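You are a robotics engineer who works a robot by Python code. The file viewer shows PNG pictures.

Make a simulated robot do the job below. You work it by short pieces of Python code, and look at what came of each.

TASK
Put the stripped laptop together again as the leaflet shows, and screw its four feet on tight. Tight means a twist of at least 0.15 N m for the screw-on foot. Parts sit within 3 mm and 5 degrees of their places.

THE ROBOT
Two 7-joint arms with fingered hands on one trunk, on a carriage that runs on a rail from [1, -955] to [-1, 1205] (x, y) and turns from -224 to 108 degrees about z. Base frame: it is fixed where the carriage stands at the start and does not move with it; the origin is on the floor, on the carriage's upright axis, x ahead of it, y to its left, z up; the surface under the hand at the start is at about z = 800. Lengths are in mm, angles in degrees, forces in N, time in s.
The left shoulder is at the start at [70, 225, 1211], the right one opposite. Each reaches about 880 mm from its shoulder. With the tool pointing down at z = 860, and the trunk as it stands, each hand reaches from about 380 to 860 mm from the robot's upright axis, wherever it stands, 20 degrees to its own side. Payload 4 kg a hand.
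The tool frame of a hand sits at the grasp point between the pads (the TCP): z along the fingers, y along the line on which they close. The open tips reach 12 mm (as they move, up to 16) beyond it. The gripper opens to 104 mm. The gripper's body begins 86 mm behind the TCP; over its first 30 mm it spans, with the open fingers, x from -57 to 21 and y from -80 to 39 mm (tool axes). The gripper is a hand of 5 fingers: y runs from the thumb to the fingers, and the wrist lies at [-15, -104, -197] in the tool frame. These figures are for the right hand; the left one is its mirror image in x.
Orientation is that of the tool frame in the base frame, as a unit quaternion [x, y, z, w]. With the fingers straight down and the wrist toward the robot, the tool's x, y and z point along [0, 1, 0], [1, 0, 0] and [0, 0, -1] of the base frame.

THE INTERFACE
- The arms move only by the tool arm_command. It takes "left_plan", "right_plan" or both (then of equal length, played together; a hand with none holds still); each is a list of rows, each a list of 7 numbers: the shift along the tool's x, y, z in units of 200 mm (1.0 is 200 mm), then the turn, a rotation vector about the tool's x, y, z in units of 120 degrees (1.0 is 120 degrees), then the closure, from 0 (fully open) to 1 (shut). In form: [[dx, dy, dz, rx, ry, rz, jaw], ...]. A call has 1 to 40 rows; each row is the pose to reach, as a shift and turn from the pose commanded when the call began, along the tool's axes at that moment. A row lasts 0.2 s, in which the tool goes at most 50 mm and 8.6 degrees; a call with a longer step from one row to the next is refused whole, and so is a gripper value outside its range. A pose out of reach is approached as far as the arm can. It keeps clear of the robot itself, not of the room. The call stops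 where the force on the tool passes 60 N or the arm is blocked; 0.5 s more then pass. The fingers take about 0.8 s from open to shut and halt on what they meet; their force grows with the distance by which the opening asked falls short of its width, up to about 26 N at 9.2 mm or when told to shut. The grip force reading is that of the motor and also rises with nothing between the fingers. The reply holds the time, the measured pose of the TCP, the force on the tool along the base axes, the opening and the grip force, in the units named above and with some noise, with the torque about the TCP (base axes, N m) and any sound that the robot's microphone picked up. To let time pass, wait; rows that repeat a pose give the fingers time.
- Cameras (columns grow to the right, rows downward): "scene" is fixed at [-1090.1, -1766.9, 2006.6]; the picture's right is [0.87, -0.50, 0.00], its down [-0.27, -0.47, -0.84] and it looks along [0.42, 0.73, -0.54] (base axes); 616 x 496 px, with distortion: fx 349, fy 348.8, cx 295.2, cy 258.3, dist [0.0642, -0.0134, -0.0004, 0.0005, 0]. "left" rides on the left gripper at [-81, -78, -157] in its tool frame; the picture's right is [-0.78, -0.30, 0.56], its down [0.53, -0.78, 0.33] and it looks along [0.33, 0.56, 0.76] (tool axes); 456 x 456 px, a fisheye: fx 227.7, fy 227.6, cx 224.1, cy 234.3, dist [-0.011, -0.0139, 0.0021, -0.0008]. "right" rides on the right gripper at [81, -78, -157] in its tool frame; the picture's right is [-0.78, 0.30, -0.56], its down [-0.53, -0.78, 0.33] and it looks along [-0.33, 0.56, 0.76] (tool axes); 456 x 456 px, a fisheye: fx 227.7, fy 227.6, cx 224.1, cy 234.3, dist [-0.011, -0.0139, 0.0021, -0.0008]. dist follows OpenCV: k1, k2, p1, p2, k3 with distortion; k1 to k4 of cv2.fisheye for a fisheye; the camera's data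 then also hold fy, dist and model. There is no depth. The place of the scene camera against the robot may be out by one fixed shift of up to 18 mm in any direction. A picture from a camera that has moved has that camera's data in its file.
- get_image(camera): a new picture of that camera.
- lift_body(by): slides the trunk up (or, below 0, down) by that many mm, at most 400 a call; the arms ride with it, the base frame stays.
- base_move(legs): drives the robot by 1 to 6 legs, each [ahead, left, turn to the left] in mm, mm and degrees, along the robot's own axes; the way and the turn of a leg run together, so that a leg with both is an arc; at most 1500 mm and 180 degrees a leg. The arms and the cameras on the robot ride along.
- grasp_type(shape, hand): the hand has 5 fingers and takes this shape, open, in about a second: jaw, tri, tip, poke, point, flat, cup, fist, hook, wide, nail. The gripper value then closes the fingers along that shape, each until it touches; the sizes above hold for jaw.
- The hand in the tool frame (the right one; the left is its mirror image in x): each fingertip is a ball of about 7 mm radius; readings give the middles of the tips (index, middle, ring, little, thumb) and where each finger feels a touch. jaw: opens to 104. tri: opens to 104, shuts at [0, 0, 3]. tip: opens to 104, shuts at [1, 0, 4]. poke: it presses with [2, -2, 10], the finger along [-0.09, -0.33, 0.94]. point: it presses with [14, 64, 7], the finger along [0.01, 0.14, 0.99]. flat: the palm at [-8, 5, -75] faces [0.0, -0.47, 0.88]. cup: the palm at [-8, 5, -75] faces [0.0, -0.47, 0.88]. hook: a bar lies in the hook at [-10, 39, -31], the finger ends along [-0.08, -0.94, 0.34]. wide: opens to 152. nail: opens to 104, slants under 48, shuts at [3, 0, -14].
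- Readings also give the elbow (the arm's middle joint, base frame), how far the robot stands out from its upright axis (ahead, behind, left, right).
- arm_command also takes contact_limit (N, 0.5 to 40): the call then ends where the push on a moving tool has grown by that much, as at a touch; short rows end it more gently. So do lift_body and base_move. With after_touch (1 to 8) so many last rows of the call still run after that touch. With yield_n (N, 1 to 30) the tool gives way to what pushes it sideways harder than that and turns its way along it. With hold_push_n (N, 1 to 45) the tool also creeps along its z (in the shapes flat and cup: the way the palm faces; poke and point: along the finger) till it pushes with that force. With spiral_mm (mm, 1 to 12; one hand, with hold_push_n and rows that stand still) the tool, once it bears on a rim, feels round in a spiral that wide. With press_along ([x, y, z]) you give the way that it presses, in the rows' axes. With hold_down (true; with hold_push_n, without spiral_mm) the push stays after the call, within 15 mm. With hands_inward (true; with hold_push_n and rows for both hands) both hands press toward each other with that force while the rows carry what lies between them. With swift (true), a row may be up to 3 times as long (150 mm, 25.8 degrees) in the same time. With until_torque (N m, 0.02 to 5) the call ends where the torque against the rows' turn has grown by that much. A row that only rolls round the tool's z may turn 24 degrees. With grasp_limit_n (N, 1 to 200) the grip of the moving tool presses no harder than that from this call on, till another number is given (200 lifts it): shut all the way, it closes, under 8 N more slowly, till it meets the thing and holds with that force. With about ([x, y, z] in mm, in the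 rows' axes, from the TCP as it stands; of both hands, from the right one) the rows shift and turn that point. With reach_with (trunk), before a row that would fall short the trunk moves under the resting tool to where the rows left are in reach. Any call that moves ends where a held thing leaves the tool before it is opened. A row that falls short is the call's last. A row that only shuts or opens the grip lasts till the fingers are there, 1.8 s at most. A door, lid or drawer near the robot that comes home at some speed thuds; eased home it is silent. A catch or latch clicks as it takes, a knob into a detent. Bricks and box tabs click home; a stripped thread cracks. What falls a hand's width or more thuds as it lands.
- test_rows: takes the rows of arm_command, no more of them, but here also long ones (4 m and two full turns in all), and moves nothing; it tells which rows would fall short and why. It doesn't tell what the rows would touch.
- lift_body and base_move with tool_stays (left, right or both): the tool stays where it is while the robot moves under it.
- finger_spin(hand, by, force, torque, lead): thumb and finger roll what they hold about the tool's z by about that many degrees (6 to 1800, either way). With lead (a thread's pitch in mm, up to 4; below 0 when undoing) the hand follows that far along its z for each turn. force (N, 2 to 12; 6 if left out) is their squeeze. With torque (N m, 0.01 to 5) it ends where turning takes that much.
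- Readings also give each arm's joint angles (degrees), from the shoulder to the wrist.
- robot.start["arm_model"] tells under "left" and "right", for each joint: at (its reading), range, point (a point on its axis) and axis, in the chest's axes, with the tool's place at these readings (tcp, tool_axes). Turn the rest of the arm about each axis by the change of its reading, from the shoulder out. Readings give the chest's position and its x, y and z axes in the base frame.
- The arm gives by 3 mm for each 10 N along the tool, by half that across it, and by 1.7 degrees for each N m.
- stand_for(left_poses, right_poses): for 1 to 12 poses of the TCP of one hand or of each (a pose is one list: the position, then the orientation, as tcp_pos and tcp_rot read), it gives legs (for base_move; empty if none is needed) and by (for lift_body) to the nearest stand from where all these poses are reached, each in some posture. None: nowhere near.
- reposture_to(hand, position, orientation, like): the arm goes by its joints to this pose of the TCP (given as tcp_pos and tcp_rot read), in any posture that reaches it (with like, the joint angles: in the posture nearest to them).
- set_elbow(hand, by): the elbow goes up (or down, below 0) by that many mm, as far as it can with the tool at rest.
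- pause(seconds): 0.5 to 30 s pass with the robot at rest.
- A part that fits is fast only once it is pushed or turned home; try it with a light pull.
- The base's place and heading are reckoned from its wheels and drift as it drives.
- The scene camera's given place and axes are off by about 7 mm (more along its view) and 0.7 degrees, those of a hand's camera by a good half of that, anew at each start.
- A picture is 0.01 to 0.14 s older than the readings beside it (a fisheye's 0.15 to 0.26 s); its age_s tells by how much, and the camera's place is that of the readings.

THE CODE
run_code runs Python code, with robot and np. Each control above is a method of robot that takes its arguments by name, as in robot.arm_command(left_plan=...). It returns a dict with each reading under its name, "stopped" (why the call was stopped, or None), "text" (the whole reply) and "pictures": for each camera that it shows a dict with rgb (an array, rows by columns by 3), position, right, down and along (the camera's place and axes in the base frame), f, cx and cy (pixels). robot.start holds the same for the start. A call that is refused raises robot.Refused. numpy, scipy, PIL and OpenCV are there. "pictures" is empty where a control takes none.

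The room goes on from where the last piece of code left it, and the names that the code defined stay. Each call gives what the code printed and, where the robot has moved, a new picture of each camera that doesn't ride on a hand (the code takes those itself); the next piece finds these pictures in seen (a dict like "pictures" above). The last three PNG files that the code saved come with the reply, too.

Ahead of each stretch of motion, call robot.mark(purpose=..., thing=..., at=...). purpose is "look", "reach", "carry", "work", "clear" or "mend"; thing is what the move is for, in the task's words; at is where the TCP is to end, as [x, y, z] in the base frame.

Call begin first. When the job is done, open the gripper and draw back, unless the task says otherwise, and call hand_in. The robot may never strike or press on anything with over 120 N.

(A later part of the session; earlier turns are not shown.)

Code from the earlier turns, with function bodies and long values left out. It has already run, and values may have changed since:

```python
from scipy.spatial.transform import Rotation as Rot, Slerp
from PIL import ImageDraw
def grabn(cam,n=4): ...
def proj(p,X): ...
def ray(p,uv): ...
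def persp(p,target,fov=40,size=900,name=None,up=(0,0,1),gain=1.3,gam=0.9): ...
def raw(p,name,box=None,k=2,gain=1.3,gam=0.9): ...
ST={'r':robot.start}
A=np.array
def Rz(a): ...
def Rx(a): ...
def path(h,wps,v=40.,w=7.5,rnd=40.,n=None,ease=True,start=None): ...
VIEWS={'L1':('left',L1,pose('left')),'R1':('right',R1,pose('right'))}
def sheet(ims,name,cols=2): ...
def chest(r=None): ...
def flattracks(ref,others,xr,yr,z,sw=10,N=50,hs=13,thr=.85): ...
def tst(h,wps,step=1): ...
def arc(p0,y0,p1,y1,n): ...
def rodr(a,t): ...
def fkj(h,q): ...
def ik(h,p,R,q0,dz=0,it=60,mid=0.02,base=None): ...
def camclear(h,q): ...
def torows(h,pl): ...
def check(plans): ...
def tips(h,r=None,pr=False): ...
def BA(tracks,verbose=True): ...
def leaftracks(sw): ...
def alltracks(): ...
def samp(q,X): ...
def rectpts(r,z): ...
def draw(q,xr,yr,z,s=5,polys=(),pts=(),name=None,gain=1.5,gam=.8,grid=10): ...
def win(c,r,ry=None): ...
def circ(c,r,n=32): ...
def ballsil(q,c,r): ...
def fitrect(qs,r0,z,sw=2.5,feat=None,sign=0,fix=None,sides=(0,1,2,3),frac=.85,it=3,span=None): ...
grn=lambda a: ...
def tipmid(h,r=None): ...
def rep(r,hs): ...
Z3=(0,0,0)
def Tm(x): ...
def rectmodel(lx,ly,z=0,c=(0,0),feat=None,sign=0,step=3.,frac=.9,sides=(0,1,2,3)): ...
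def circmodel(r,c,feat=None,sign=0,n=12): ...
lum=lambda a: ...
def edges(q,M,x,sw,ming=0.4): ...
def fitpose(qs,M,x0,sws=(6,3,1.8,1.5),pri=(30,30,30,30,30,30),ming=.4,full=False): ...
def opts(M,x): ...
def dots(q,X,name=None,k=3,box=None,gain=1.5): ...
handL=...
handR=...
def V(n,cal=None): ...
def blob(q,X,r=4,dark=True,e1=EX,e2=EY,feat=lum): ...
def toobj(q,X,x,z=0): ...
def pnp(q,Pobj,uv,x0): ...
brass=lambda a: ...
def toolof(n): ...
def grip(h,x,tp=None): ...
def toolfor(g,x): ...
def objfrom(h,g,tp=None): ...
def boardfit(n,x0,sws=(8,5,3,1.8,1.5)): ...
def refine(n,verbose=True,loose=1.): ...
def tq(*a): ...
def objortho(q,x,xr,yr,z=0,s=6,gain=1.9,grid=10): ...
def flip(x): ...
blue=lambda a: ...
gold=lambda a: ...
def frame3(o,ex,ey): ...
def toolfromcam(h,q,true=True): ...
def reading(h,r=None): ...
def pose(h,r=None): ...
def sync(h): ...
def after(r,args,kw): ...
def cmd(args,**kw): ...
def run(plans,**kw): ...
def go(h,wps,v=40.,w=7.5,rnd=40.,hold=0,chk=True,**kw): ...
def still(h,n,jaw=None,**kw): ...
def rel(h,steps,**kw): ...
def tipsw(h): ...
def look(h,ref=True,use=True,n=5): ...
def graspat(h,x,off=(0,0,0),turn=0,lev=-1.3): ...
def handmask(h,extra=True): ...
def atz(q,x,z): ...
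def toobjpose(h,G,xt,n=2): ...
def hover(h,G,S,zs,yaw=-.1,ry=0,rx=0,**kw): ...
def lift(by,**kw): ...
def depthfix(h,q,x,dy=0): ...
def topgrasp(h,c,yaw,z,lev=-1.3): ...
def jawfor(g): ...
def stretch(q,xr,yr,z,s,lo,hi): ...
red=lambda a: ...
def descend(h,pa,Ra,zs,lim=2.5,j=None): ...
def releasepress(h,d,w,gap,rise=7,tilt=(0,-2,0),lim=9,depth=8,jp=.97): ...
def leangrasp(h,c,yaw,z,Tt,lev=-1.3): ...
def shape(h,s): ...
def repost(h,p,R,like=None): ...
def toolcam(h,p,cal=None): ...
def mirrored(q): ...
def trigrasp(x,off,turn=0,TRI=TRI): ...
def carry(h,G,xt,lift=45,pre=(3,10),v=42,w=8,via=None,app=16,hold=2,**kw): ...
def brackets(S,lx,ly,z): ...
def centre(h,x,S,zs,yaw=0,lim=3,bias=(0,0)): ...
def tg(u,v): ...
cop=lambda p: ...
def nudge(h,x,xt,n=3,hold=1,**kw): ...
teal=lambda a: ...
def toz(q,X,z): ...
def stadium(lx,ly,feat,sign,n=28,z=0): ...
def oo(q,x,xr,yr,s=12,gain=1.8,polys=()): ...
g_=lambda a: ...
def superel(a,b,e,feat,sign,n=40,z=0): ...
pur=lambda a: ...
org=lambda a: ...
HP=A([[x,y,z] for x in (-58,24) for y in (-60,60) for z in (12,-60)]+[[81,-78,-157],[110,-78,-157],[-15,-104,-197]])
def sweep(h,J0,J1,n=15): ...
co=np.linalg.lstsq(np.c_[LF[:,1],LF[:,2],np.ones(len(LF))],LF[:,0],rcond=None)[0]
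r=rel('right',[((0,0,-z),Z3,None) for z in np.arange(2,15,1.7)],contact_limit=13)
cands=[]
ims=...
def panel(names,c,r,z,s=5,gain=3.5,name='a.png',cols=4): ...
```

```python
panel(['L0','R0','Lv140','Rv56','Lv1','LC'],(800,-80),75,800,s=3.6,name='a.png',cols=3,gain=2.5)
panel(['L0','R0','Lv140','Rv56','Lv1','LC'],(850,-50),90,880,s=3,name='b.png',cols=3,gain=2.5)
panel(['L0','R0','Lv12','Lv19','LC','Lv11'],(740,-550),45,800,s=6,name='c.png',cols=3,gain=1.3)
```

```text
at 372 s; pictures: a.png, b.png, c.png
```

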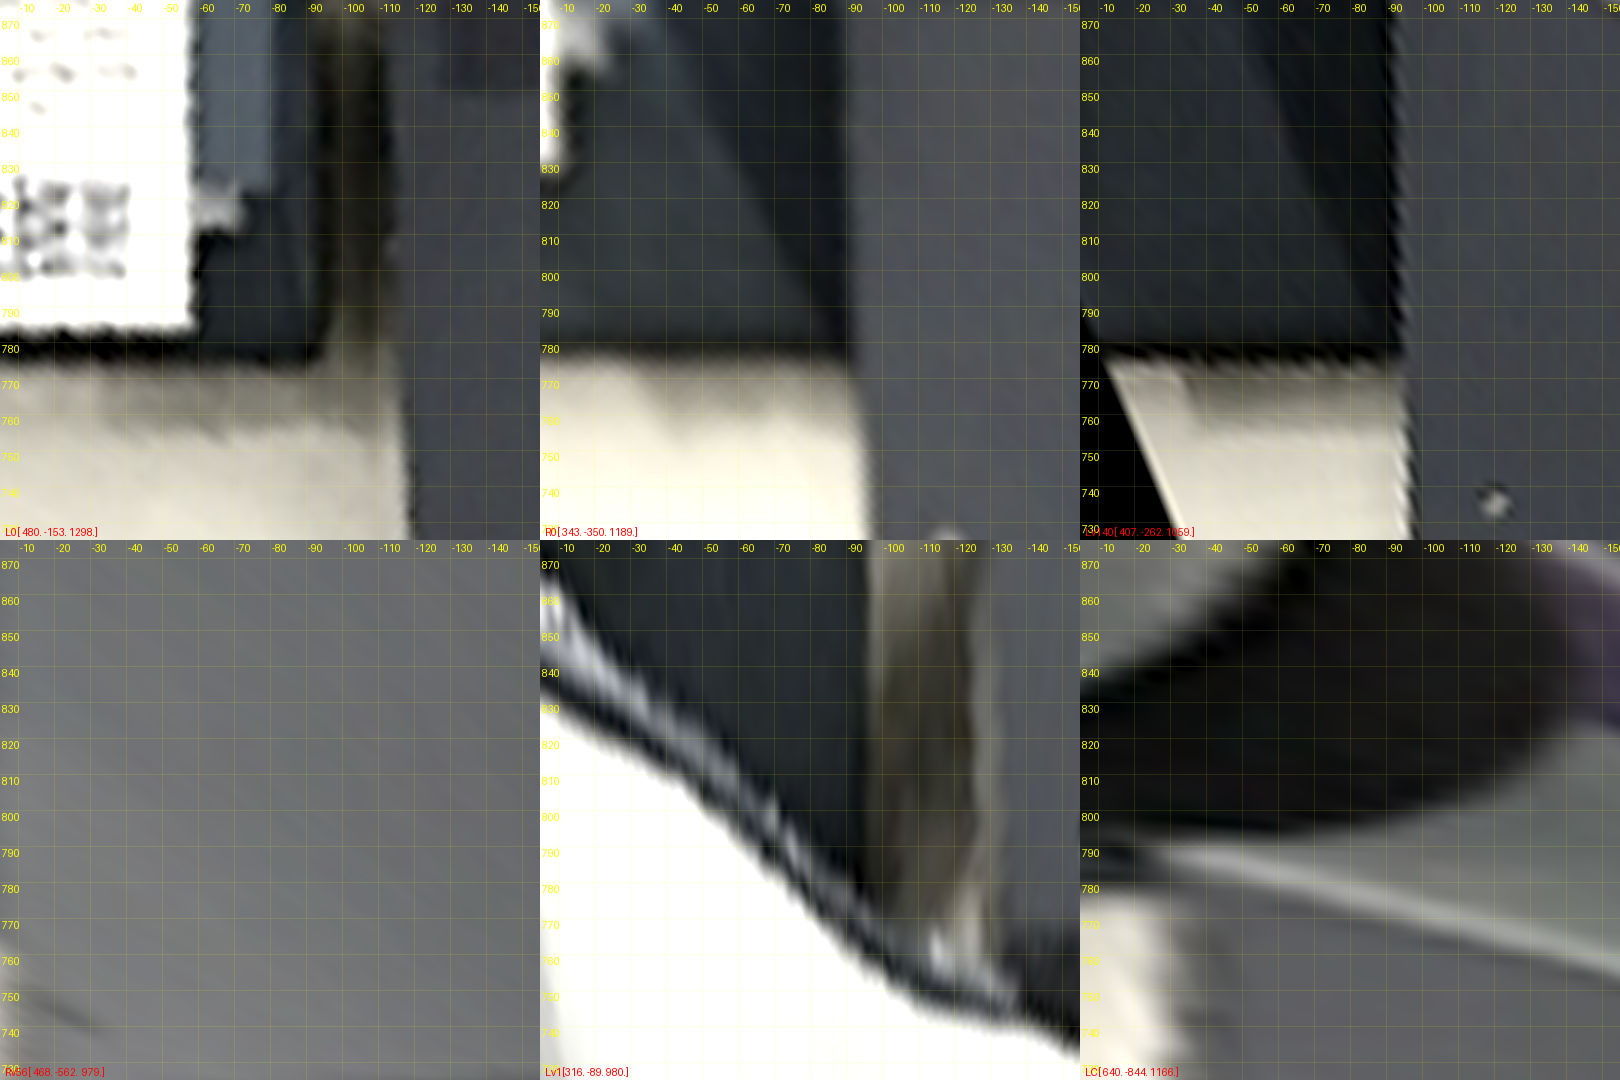

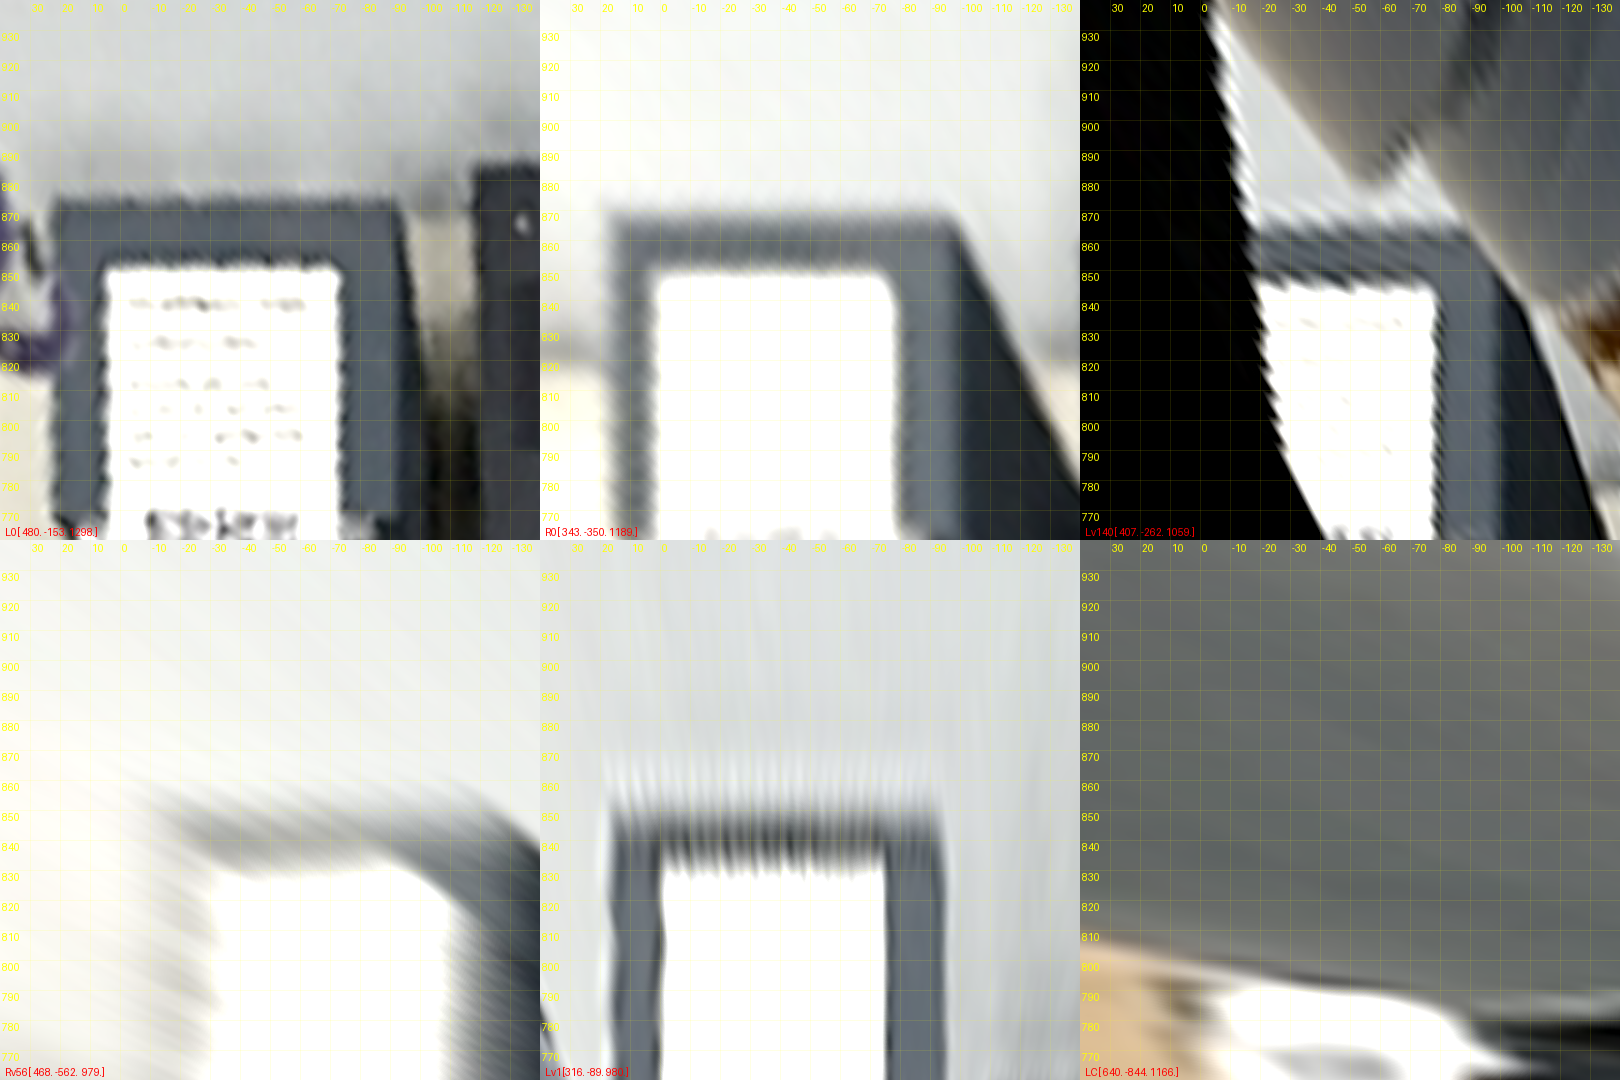

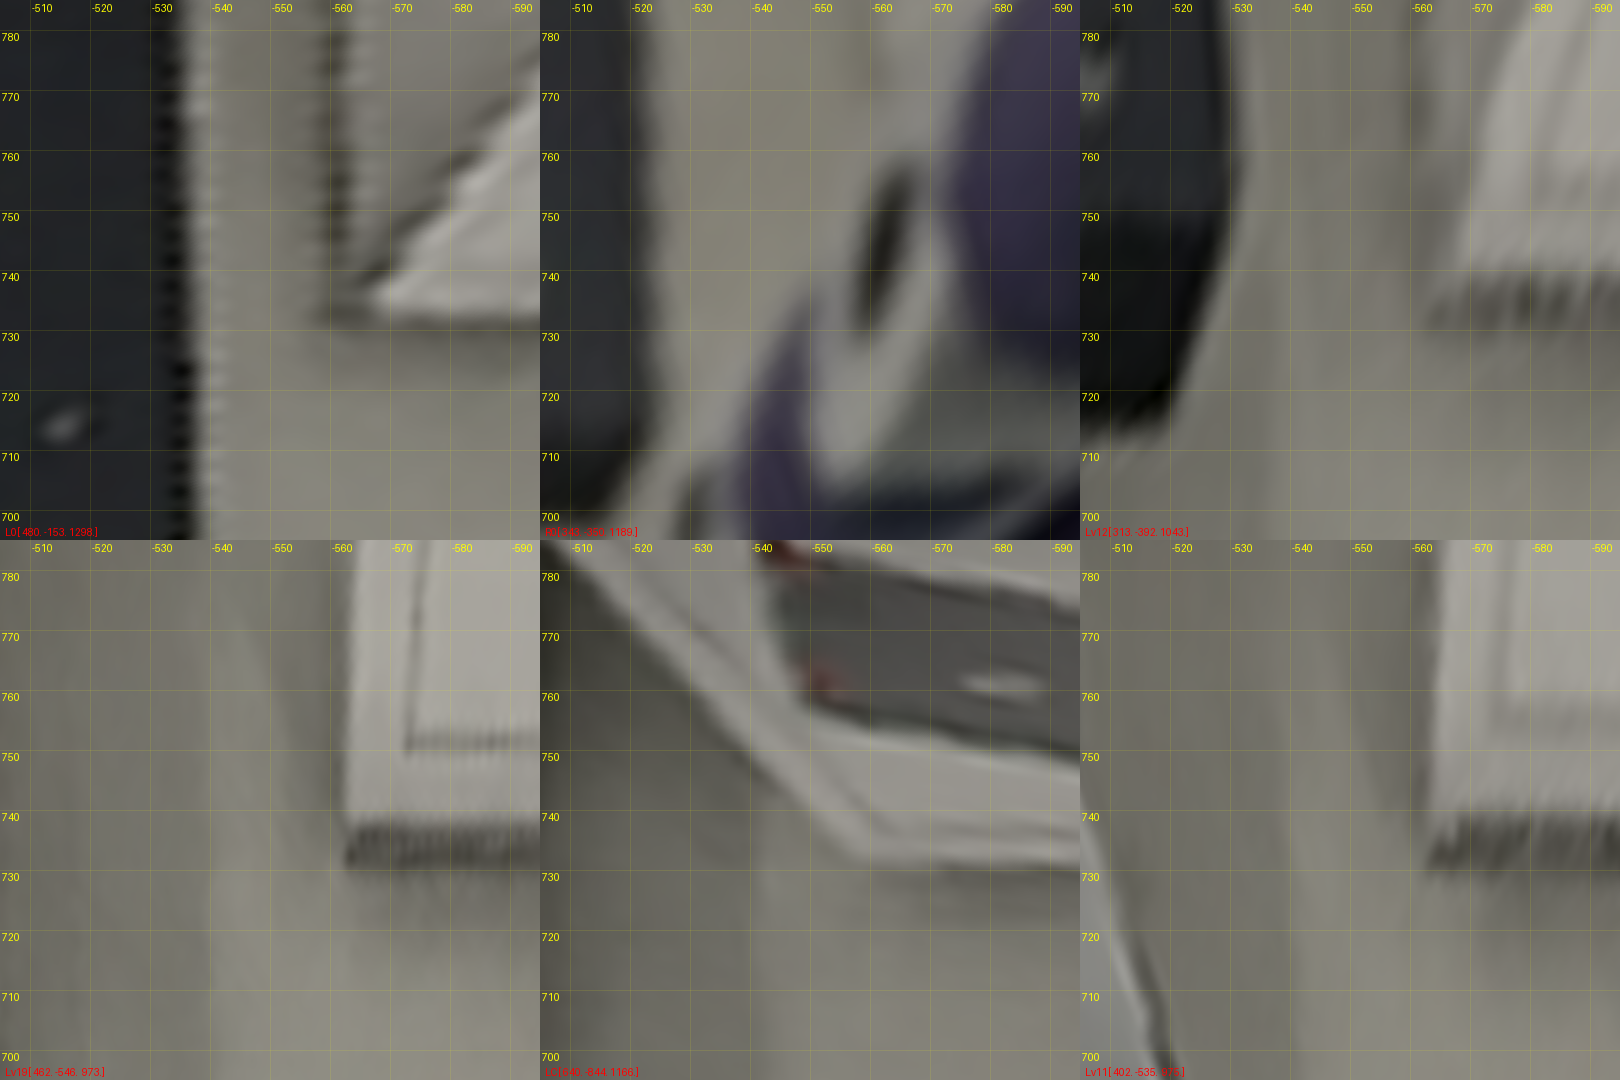

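```python
ft=A([0,.88,.47]);ft/=np.linalg.norm(ft);nt=A([0,-ft[2],ft[1]])
def flatR(h,lam=30,tilt=5,yaw=0):
    sg=1 if h=='right' else -1
    f=A([np.sin(np.radians(lam)),0,-np.cos(np.radians(lam))]);n=A([0,sg,0.]);s=np.cross(f,n)
    R=Rot.from_matrix(np.c_[f,n,s]@np.c_[ft,nt,np.cross(ft,nt)].T)
    return Rz(yaw)*Rx(sg*tilt)*R   # top of the hand leans outward
TIP={'right':A([-10,106,-19.]),'left':A([10,106,-19.])}
def flatpose(h,tip,lam=30,tilt=5,yaw=0):
    R=flatR(h,lam,tilt,yaw);return A(tip,float)-R.apply(TIP[h]),R
for h,sg in (('right',-1),('left',1)):
    J=A(ST['r'][h+'_joint angles']);print(h,J)
    for seed in (J,A([45,45,-60,90,30,-40,40.]) if h=='right' else A([45,45,-60,90,30,-40,40.])):
        Jc=seed
        for lam in (35,):
            for tip in ((620,-633.5+sg*215,905),(800,-633.5+sg*200,828),(800,-633.5+sg*200,868),(491,-633.5+sg*200,868),(491,-633.5+sg*200,822)):
                P_,R_=flatpose(h,tip,lam);o=ik(h,P_,R_,Jc);Jc=o[0];print('  ',tip,np.round(P_),np.round(o[0]),round(o[1],1),np.round(o[2]))
        print()
print(flatR('right').apply([-15,-104,-197])-flatR('right').apply(TIP['right']))
print(robot.start['arm_model']['left']['range'])
```

```text
right [ 33.6  31.  -71.9 126.1   6.  -94.7  74.7]
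   (620, -848.5, 905) [ 580. -789.  986.] [ 28.  38. -22. 109.  58. -72. 116.] 0.0 [  204. -1065.   985.]
   (800, -833.5, 828) [ 760. -774.  909.] [ 51.  19. -33.  55.  62. -57.  89.] 0.0 [ 326. -965. 1026.]
   (800, -833.5, 868) [ 760. -774.  949.] [ 54.  21. -35.  59.  63. -60.  94.] 0.0 [ 330. -979. 1041.]
   (491, -833.5, 868) [ 451. -774.  949.] [  1.  39. -12. 132.  49. -71. 120.] 0.0 [   86. -1070.   952.]
   (491, -833.5, 822) [ 451. -774.  903.] [ -5.  31.  -9. 127.  45. -69. 110.] 0.0 [   56. -1032.   925.]

   (620, -848.5, 905) [ 580. -789.  986.] [ 30.  42. -27. 109.  60. -68. 118.] 0.0 [  206. -1082.  1002.]
   (800, -833.5, 828) [ 760. -774.  909.] [ 52.  20. -35.  55.  64. -56.  90.] 0.0 [ 326. -970. 1030.]
   (800, -833.5, 868) [ 760. -774.  949.] [ 54.  22. -37.  59.  65. -59.  94.] 0.0 [ 331. -982. 1044.]
   (491, -833.5, 868) [ 451. -774.  949.] [  1.  40. -12. 132.  49. -71. 120.] 0.0 [   87. -1074.   955.]
   (491, -833.5, 822) [ 451. -774.  903.] [ -5.  31.  -9. 127.  45. -69. 110.] 0.0 [   57. -1033.   926.]

left [ 105.2   66.9 -131.2   95.5  -45.5   43.8  106. ]
   (620, -418.5, 905) [ 580. -478.  986.] [ 65.  64. -77. 111.  70. -40. 135.] 0.0 [ 235. -117. 1152.]
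   (800, -433.5, 828) [ 760. -493.  909.] [ 59.  31. -61.  58.  83. -44.  96.] 0.0 [ 340. -253. 1074.]
   (800, -433.5, 868) [ 760. -493.  949.] [ 59.  32. -53.  62.  77. -51. 100.] 0.0 [ 339. -251. 1074.]
   (491, -433.5, 868) [ 451. -493.  949.] [ -0.  50. -15. 134.  50. -62. 127.] 0.0 [  99. -154.  995.]
   (491, -433.5, 822) [ 451. -493.  903.] [ -8.  34.  -7. 129.  46. -67. 112.] 0.0 [  58. -223.  935.]

   (620, -418.5, 905) [ 580. -478.  986.] [ 27.  44. -24. 111.  60. -68. 119.] 0.0 [ 208. -181. 1005.]
   (800, -433.5, 828) [ 760. -493.  909.] [ 49.  23. -33.  58.  63. -57.  91.] 0.0 [ 328. -292. 1023.]
   (800, -433.5, 868) [ 760. -493.  949.] [ 52.  25. -34.  62.  64. -60.  96.] 0.0 [ 333. -281. 1037.]
   (491, -433.5, 868) [ 451. -493.  949.] [ -3.  40.  -8. 134.  49. -71. 120.] 0.0 [  85. -195.  954.]
   (491, -433.5, 822) [ 451. -493.  903.] [ -8.  31.  -5. 129.  45. -69. 109.] 0.0 [  55. -236.  927.]

[-138.88  -77.95  224.6 ]
[[-66.0, 170.0], [-23.0, 147.0], [-147.0, 147.0], [2.0, 144.0], [-164.0, 164.0], [-115.0, 115.0], [-172.0, 172.0]]
at 372 s; pictures: none, as the robot has not moved
```

```python
LAM=35
Yb=-633.5
def both(wR,wL,v=42,w=8,rnd=30):
    a=path('right',wR,v,w,rnd);b=path('left',wL,v,w,rnd);n=max(len(a),len(b))
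    return {'right':path('right',wR,v,w,rnd,n=n),'left':path('left',wL,v,w,rnd,n=n)}
sync('left')
pr,Rr=pose('right');plf,Rl=pose('left')
rdy={h:flatpose(h,(640,Yb+sg*212,905),LAM) for h,sg in (('right',-1),('left',1))}
PL=both([(pr+[3,-3,40],Rr,0.5),(*rdy['right'],0.3)],[(*rdy['left'],0.3)])
print(len(PL['right']))
ext={h:[(*flatpose(h,(x,Yb+sg*200,z),LAM),0) for x,z in ((720,880),(800,828),(800,868),(650,868),(491,868),(491,822))] for h,sg in (('right',-1),('left',1))}
t=robot.test_rows(**{h+'_plan':torows(h,PL[h]+ext[h]) for h in PL});print(t['text'][:600]);print(t.keys())
```

```text
21
left hand would fall short: row 14, 15, 16, 17, 18, 19, 20, 21, 22, 23, 24, 25 (row 14: joint 3, 7 at its end (1 is at the shoulder); short by 10.0 mm and 7.0 degrees; another posture of the arm reaches the last pose; with reach_with the robot looks for a place from which the rows are in reach)
left fingertips at the last pose, as now bent (base frame): [[465.0, -470.0, 881.0], [429.0, -453.0, 915.0], [412.0, -446.0, 911.0], [401.0, -442.0, 907.0], [430.0, -496.0, 932.0]]
right fingertips at the last pose, as now bent (base frame): [[471.0, -778.0, 889.0], [456.0, -777.0, 879.0], [412.0, -819.
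dict_keys(['stopped', 'text', 'left hand would fall short', 'left fingertips at the last pose, as now bent (base frame)', 'right fingertips at the last pose, as now bent (base frame)', 'pictures'])
at 372 s; pictures: scene
```

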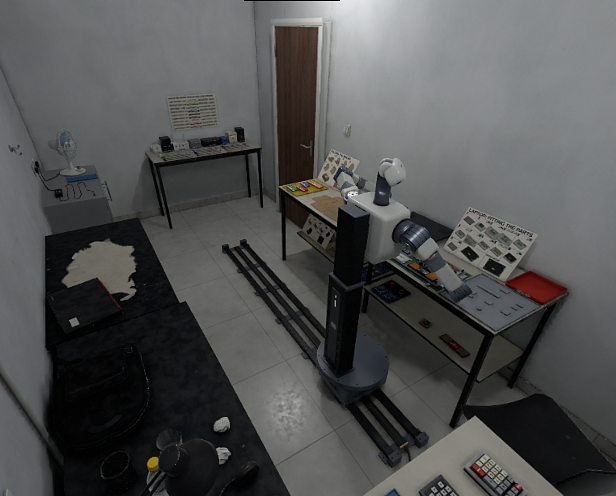

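```python
cp,cM=chest();HP0=HP.copy();HP=HP0*[-1,1,1]
J0=A(ST['r']['left_joint angles']);J1=ik('left',*rdy['left'],A([48,48,-52,104,66,-52,122.]))[0];print(J1)
s_=sweep('left',J0,J1);print(s_);HP=HP0
if s_[:,3].min()>860 and s_[:,4].max()<740:
    robot.mark(purpose='reach',thing='cover',at=[float(v) for v in rdy['right'][0]])
    r=go('right',[(pr+[3,-3,40],Rr,0.5),(*rdy['right'],0.0)],v=42,w=8,rnd=30)
    robot.mark(purpose='reach',thing='cover',at=[float(v) for v in rdy['left'][0]])
    r=repost('left',*rdy['left'],like=J1)
```

```text
[ 36.25  49.56 -36.46 107.19  64.23 -59.91 122.19]
[[ 501. -321.  901.  889.  573.  226. -106. 1245.]
 [ 530. -371.  922.  900.  606.  235. -110. 1235.]
 [ 556. -415.  948.  914.  636.  244. -114. 1225.]
 [ 580. -449.  975.  929.  663.  251. -118. 1213.]
 [ 603. -474. 1001.  945.  687.  257. -122. 1200.]
 [ 623. -490. 1024.  958.  706.  261. -127. 1186.]
 [ 640. -498. 1041.  970.  721.  264. -131. 1171.]
 [ 654. -500. 1051.  977.  731.  266. -135. 1156.]
 [ 664. -497. 1054.  982.  733.  266. -139. 1140.]
 [ 669. -493. 1050.  984.  730.  264. -143. 1124.]
 [ 668. -488. 1040.  980.  732.  261. -147. 1107.]
 [ 660. -484. 1026.  956.  725.  255. -151. 1091.]
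 [ 646. -481. 1011.  933.  709.  248. -155. 1075.]
 [ 626. -481.  997.  915.  685.  239. -158. 1059.]
 [ 600. -481.  986.  903.  653.  228. -162. 1043.]]
t 375.8 stopped: None 
  right [ 597.9 -786.5  986. ] yaw/ry/rx [-57.8 -15.8  71.9] F [0.4, -0.4, -0.6] T [-0.03, -0.02, 0.03] gap 101.6 gf 0.0 J [28, 30, -16, 106, 54, -77, 110]
   jaw 0.000 index [ 8.6 58.4  3.5] thumb [ -0.2 -58.2   1.7]
t 379.0 stopped: None 
  left [ 599.5 -481.   984.9] yaw/ry/rx [ 58.4 -15.7 -71.3] F [0.0, -0.6, 0.3] T [0.0, -0.02, 0.02] gap 52.2 gf 0.1 J [36, 49, -36, 107, 64, -61, 122]
at 379 s; pictures: scene
```

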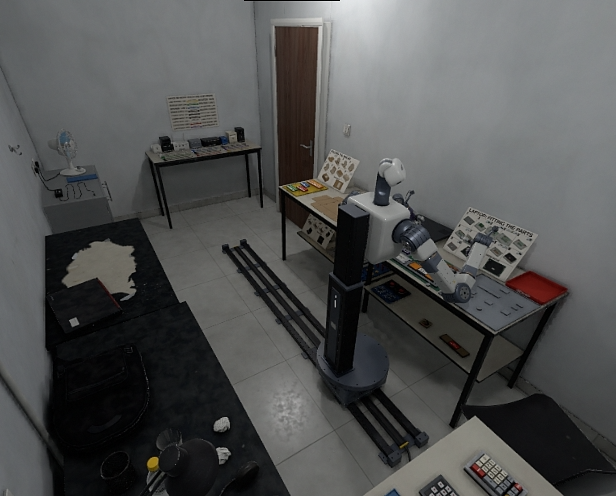

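```python
shape('right','flat');shape('left','flat')
robot.pause(seconds=0.5);r=ST['r']
for h in ('right','left'):
    sync(h);T=A(r[h+'_fingertips']);print(h,'f,n,s',np.c_[T@ft,T@nt,T[:,0]]);print(tipsw(h),r[h+'_elbow'])
_mL,_mR=handL,handR
q=look('right');ql=look('left')
sheet([raw(ql,None,gain=1.7),raw(q,None,gain=1.7)],'a.png')
```

```text
t 379.9 stopped: None 
  right [ 597.7 -786.2  985.9] yaw/ry/rx [-57.8 -15.7  71.8] F [0.2, 0.0, 1.1] T [-0.04, -0.01, -0.01] gap 0.0 gf 0.1 J [28, 30, -16, 106, 54, -77, 110]
[[11.0, 91.8, -20.2], [-10.6, 104.6, -17.4], [-31.8, 91.3, -18.1], [-55.9, 67.6, -28.5], [47.0, 52.2, -43.3]]
t 380.8 stopped: None 
  left [ 599.3 -481.2  984.1] yaw/ry/rx [ 58.4 -15.7 -71.3] F [-1.3, 0.5, -0.3] T [0.01, -0.02, 0.0] gap 95.8 gf 0.1 J [36, 49, -36, 107, 64, -61, 122]
[[-10.1, 92.8, -20.7], [10.1, 103.0, -17.2], [32.2, 91.7, -17.0], [56.0, 68.2, -29.3], [-48.0, 52.4, -46.0]]
right f,n,s [[ 71.46 -61.07  11.  ]
 [ 84.55 -66.7  -10.4 ]
 [ 75.24 -66.94 -32.1 ]
 [ 49.11 -67.04 -54.4 ]
 [ 28.35 -68.54  40.4 ]]
[[ 648.46 -841.42  929.25]
 [ 638.65 -844.93  905.75]
 [ 615.57 -844.81  900.74]
 [ 582.25 -845.81  909.03]
 [ 647.44 -853.68  980.5 ]] [215.9, -1027.9, 966.5]
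left f,n,s [[ 72.1  -61.98 -10.1 ]
 [ 82.75 -63.7   10.1 ]
 [ 72.88 -58.2   32.2 ]
 [ 46.35 -57.97  56.  ]
 [ 24.55 -65.26 -48.  ]]
[[ 649.07 -423.9   926.25]
 [ 638.63 -423.91  905.87]
 [ 614.86 -429.77  901.77]
 [ 580.15 -429.27  909.84]
 [ 652.85 -415.45  986.44]] [226.9, -162.6, 1039.0]
refine Rv141 [-0.21 -0.1  -0.13  1.39 -0.37 -0.63] n 48 base 0 med 0.17 base med None
  view Rv141 tool by camera [ 597.62 -786.86  986.57] minus tracked [-0.18 -1.25  0.1 ] [-0.13 -0.   -0.19]
refine Lv142 [ 0.2   0.14  0.01  1.04 -0.69  1.37] n 55 base 3 med 0.23 base med 0.33
  view Lv142 tool by camera [ 600.17 -481.88  984.34] minus tracked [ 0.76 -0.8  -0.27] [ 0.01  0.17 -0.18]
at 381 s; pictures: scene, a.png
```

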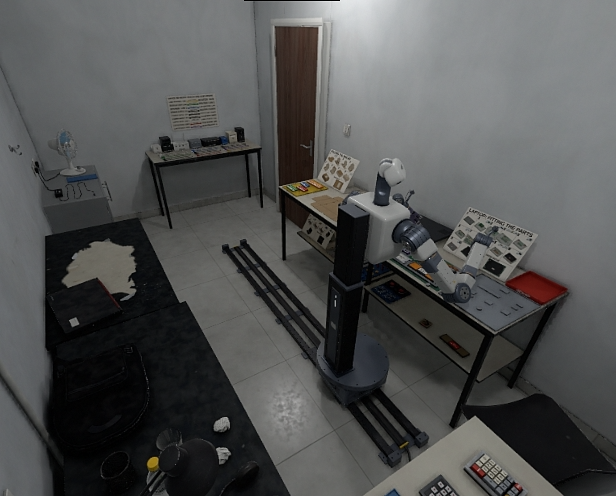

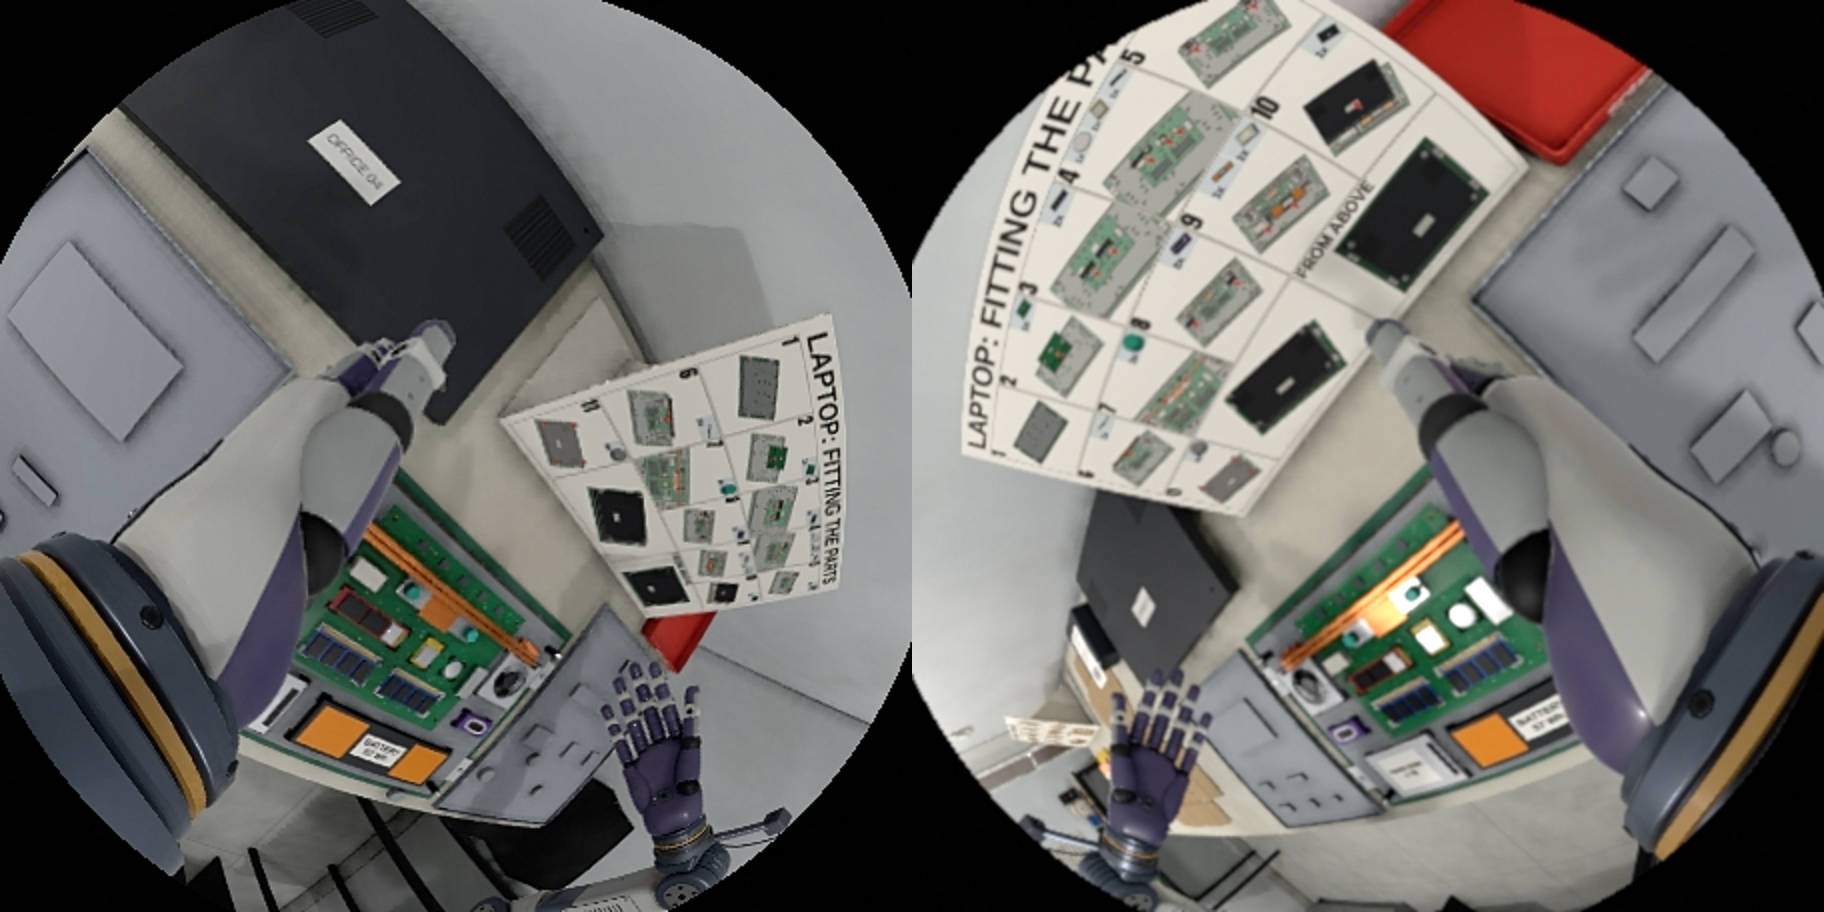

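```python
r=robot.pause(seconds=0.5);ST['r']=r
for h in ('right','left'):
    T=A(r[h+'_fingertips']);print(h,'f,n,s',np.c_[T@ft,T@nt,T[:,0]])
def at_px(q,u,v,d=200): return q['position']+d*ray(q,A([u,v],float)) if False else None
def leafpt(q,u,v):
    d=ray(q,A([u,v],float));d=d[1] if isinstance(d,tuple) else d;d=np.ravel(d);c=q['position'];t=(co@[c[1],c[2],1]-c[0])/(d[0]-co[0]*d[1]-co[1]*d[2]);return c+t*d
ims=[]
for (u,v),f in (((185,100),24),((160,15),26),((168,68),14),((155,150),24)):
    X=leafpt(q,u,v);ims.append(persp(q,X,fov=f,size=700,gain=1.5))
sheet(ims,'a.png')
sheet([draw(qq,(350,630),(-850,-430),820,s=2.2,gain=1.6,grid=50) for qq in (ql,q)],'b.png')
```

```text
right f,n,s [[ 71.46 -61.07  11.  ]
 [ 84.55 -66.7  -10.4 ]
 [ 75.24 -66.94 -32.1 ]
 [ 49.11 -67.04 -54.4 ]
 [ 27.97 -67.99  39.9 ]]
left f,n,s [[ 73.51 -66.36 -11.5 ]
 [ 84.95 -66.57  11.7 ]
 [ 74.51 -65.76  31.9 ]
 [ 49.11 -67.04  55.2 ]
 [ 28.08 -68.62 -41.6 ]]
at 382 s; pictures: scene, a.png, b.png
```

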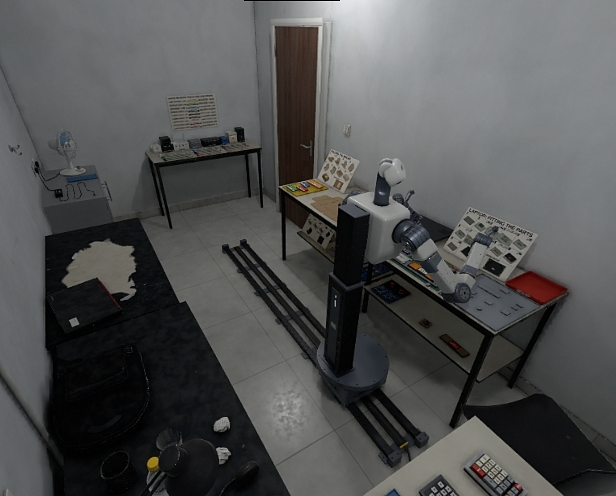

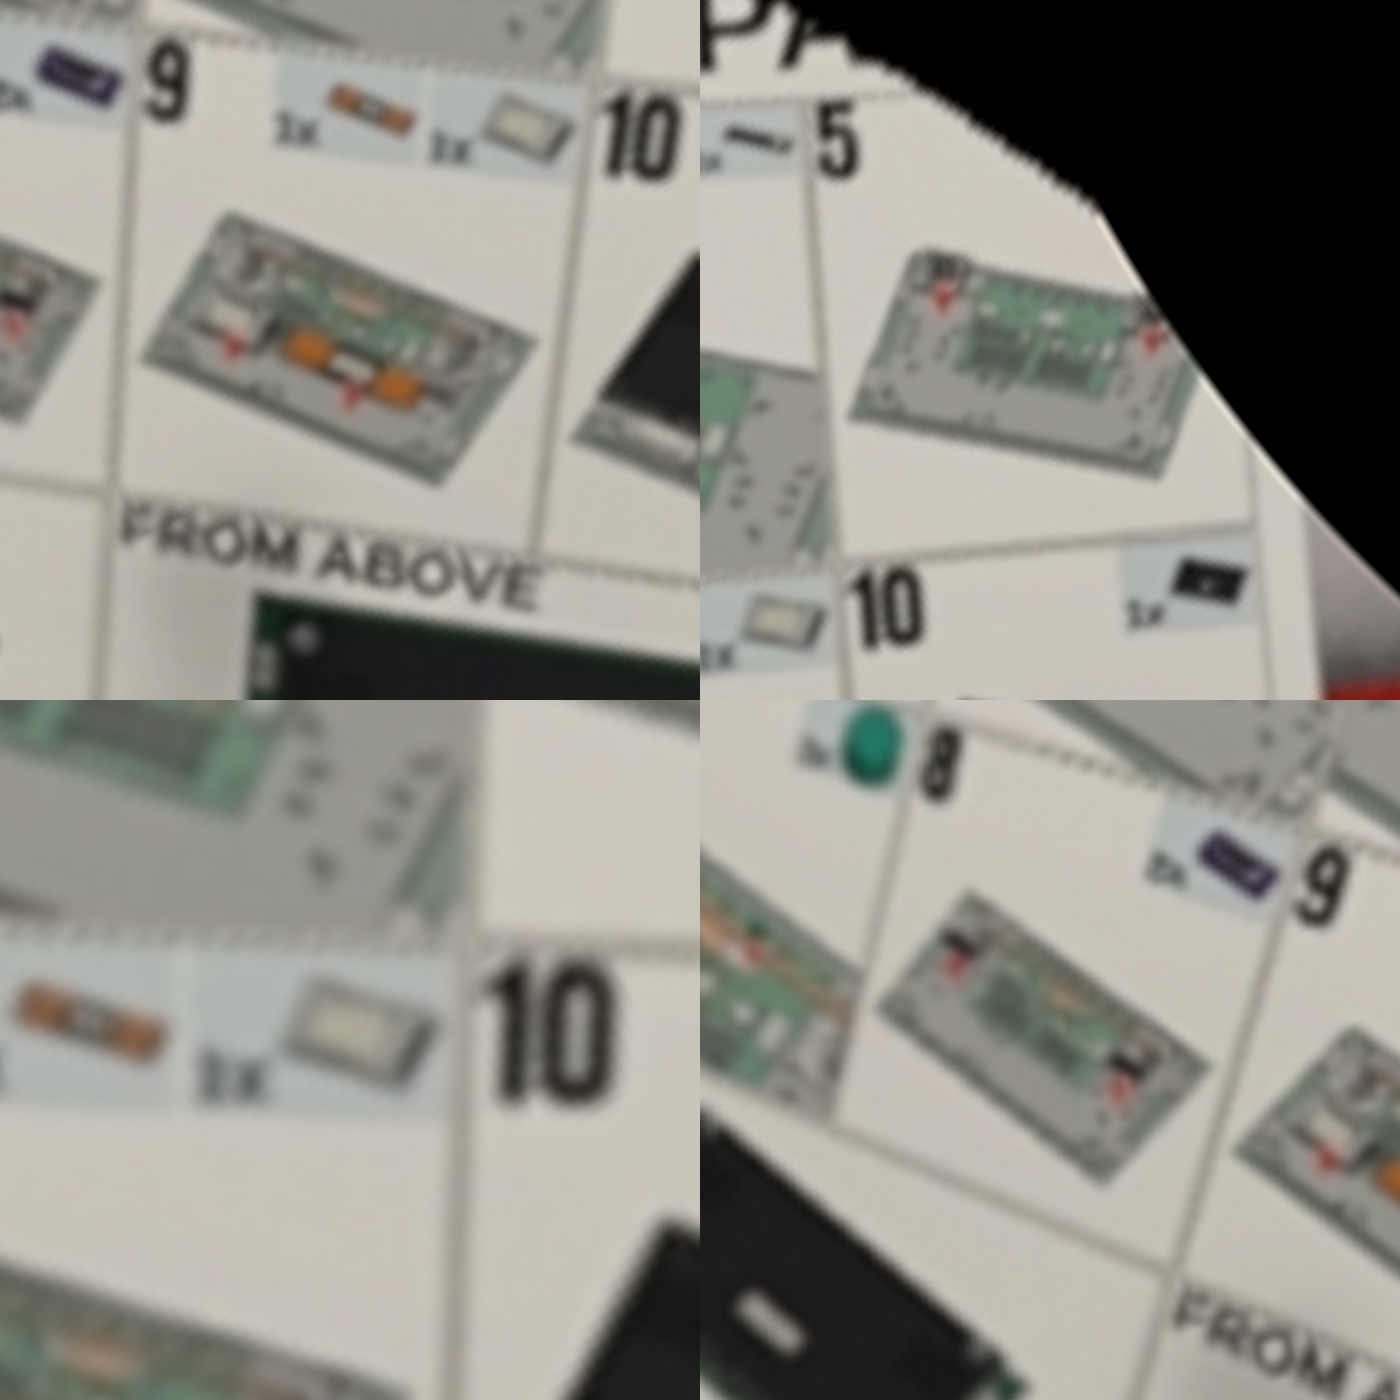

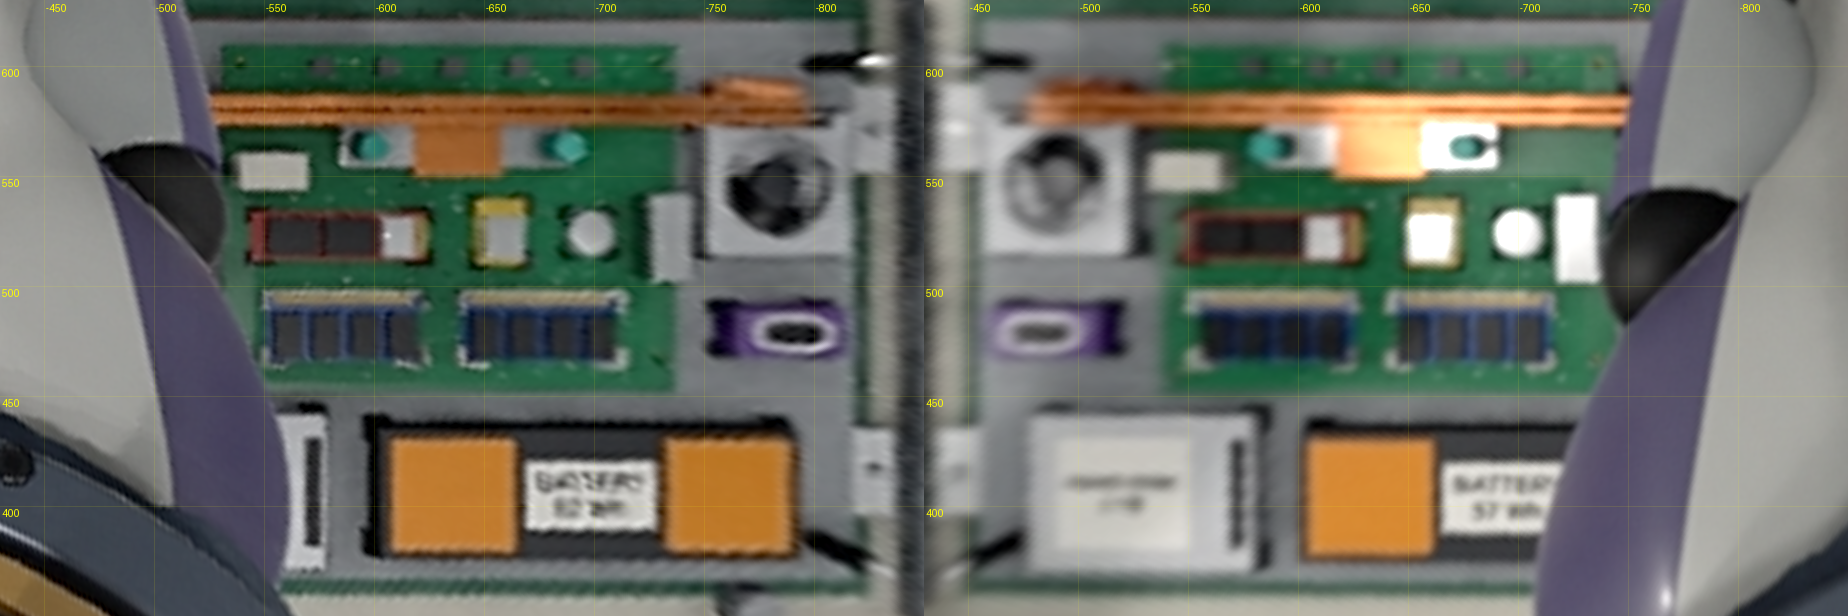

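```python
qR=look('right');qL=look('left')
print(ST['r']['text'])
s=grabn('scene',3)
sheet([raw(qL,None,k=2,gain=1.6),raw(qR,None,k=2,gain=1.6)],'a.png',cols=2)
raw(s,'b.png',k=2)
```

```text
refine Rv143 [-0.21 -0.09 -0.12  1.45 -0.51 -0.65] n 48 base 0 med 0.17 base med None
  view Rv143 tool by camera [ 597.59 -786.87  986.55] minus tracked [-0.03 -0.01 -0.03] [ 0.01 -0.01  0.01]
refine Lv144 [ 0.21  0.15  0.01  0.99 -0.75  1.32] n 55 base 3 med 0.23 base med 0.37
  view Lv144 tool by camera [ 600.15 -481.8   984.36] minus tracked [-0.01  0.08  0.02] [-0.01  0.01  0.  ]
clock: 381.9
left_tcp_pos: [599.2, -481.2, 984.1]
left_tcp_rot: [0.143, 0.796, -0.525, 0.264]
left_wrist_force: [-0.2, 0.5, 0.7]
left_mean force: [-0.11, 0.29, 0.3]
left_torque: [0.01, 0.04, 0.02]
left_finger_gap: 0.0
left_grasp_force: 0.1
left_shape: flat
left_fingertips: [[-11.5, 96.1, -23.9], [11.7, 106.3, -18.7], [31.9, 96.7, -22.9], [55.2, 74.9, -36.0], [-41.6, 57.1, -47.3]]
left_joint angles: [35.8, 48.9, -35.6, 107.3, 63.6, -60.7, 122.0]
left_elbow: [226.9, -162.6, 1039.0]
right_tcp_pos: [597.6, -786.2, 985.9]
right_tcp_rot: [0.793, 0.146, 0.267, -0.527]
right_wrist_force: [-0.6, -0.6, -0.1]
right_mean force: [-0.18, -0.21, -0.17]
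right_torque: [0.05, 0.0, -0.03]
right_finger_gap: 0.0
right_grasp_force: 0.1
right_shape: flat
right_fingertips: [[11.0, 91.8, -20.2], [-10.4, 106.0, -19.0], [-32.1, 97.9, -23.6], [-54.4, 74.9, -36.0], [39.9, 56.7, -46.8]]
right_joint angles: [27.7, 30.5, -16.5, 105.6, 54.5, -76.8, 110.1]
right_elbow: [215.9, -1027.9, 966.5]
trunk travel left (down, up): [-714.0, 226.0]
robot x, y, heading: [1.3, -633.5, -1.4]
stands out: [664.0, 228.0, 2059.0, 546.0]
chest position: [0.6, -632.2, 1219.2]
chest axes: [[0.9998, -0.0205, 0.0], [0.0205, 0.9998, 0.0], [0.0, 0.0, 1.0]]
at 382 s; pictures: a.png, b.png
```

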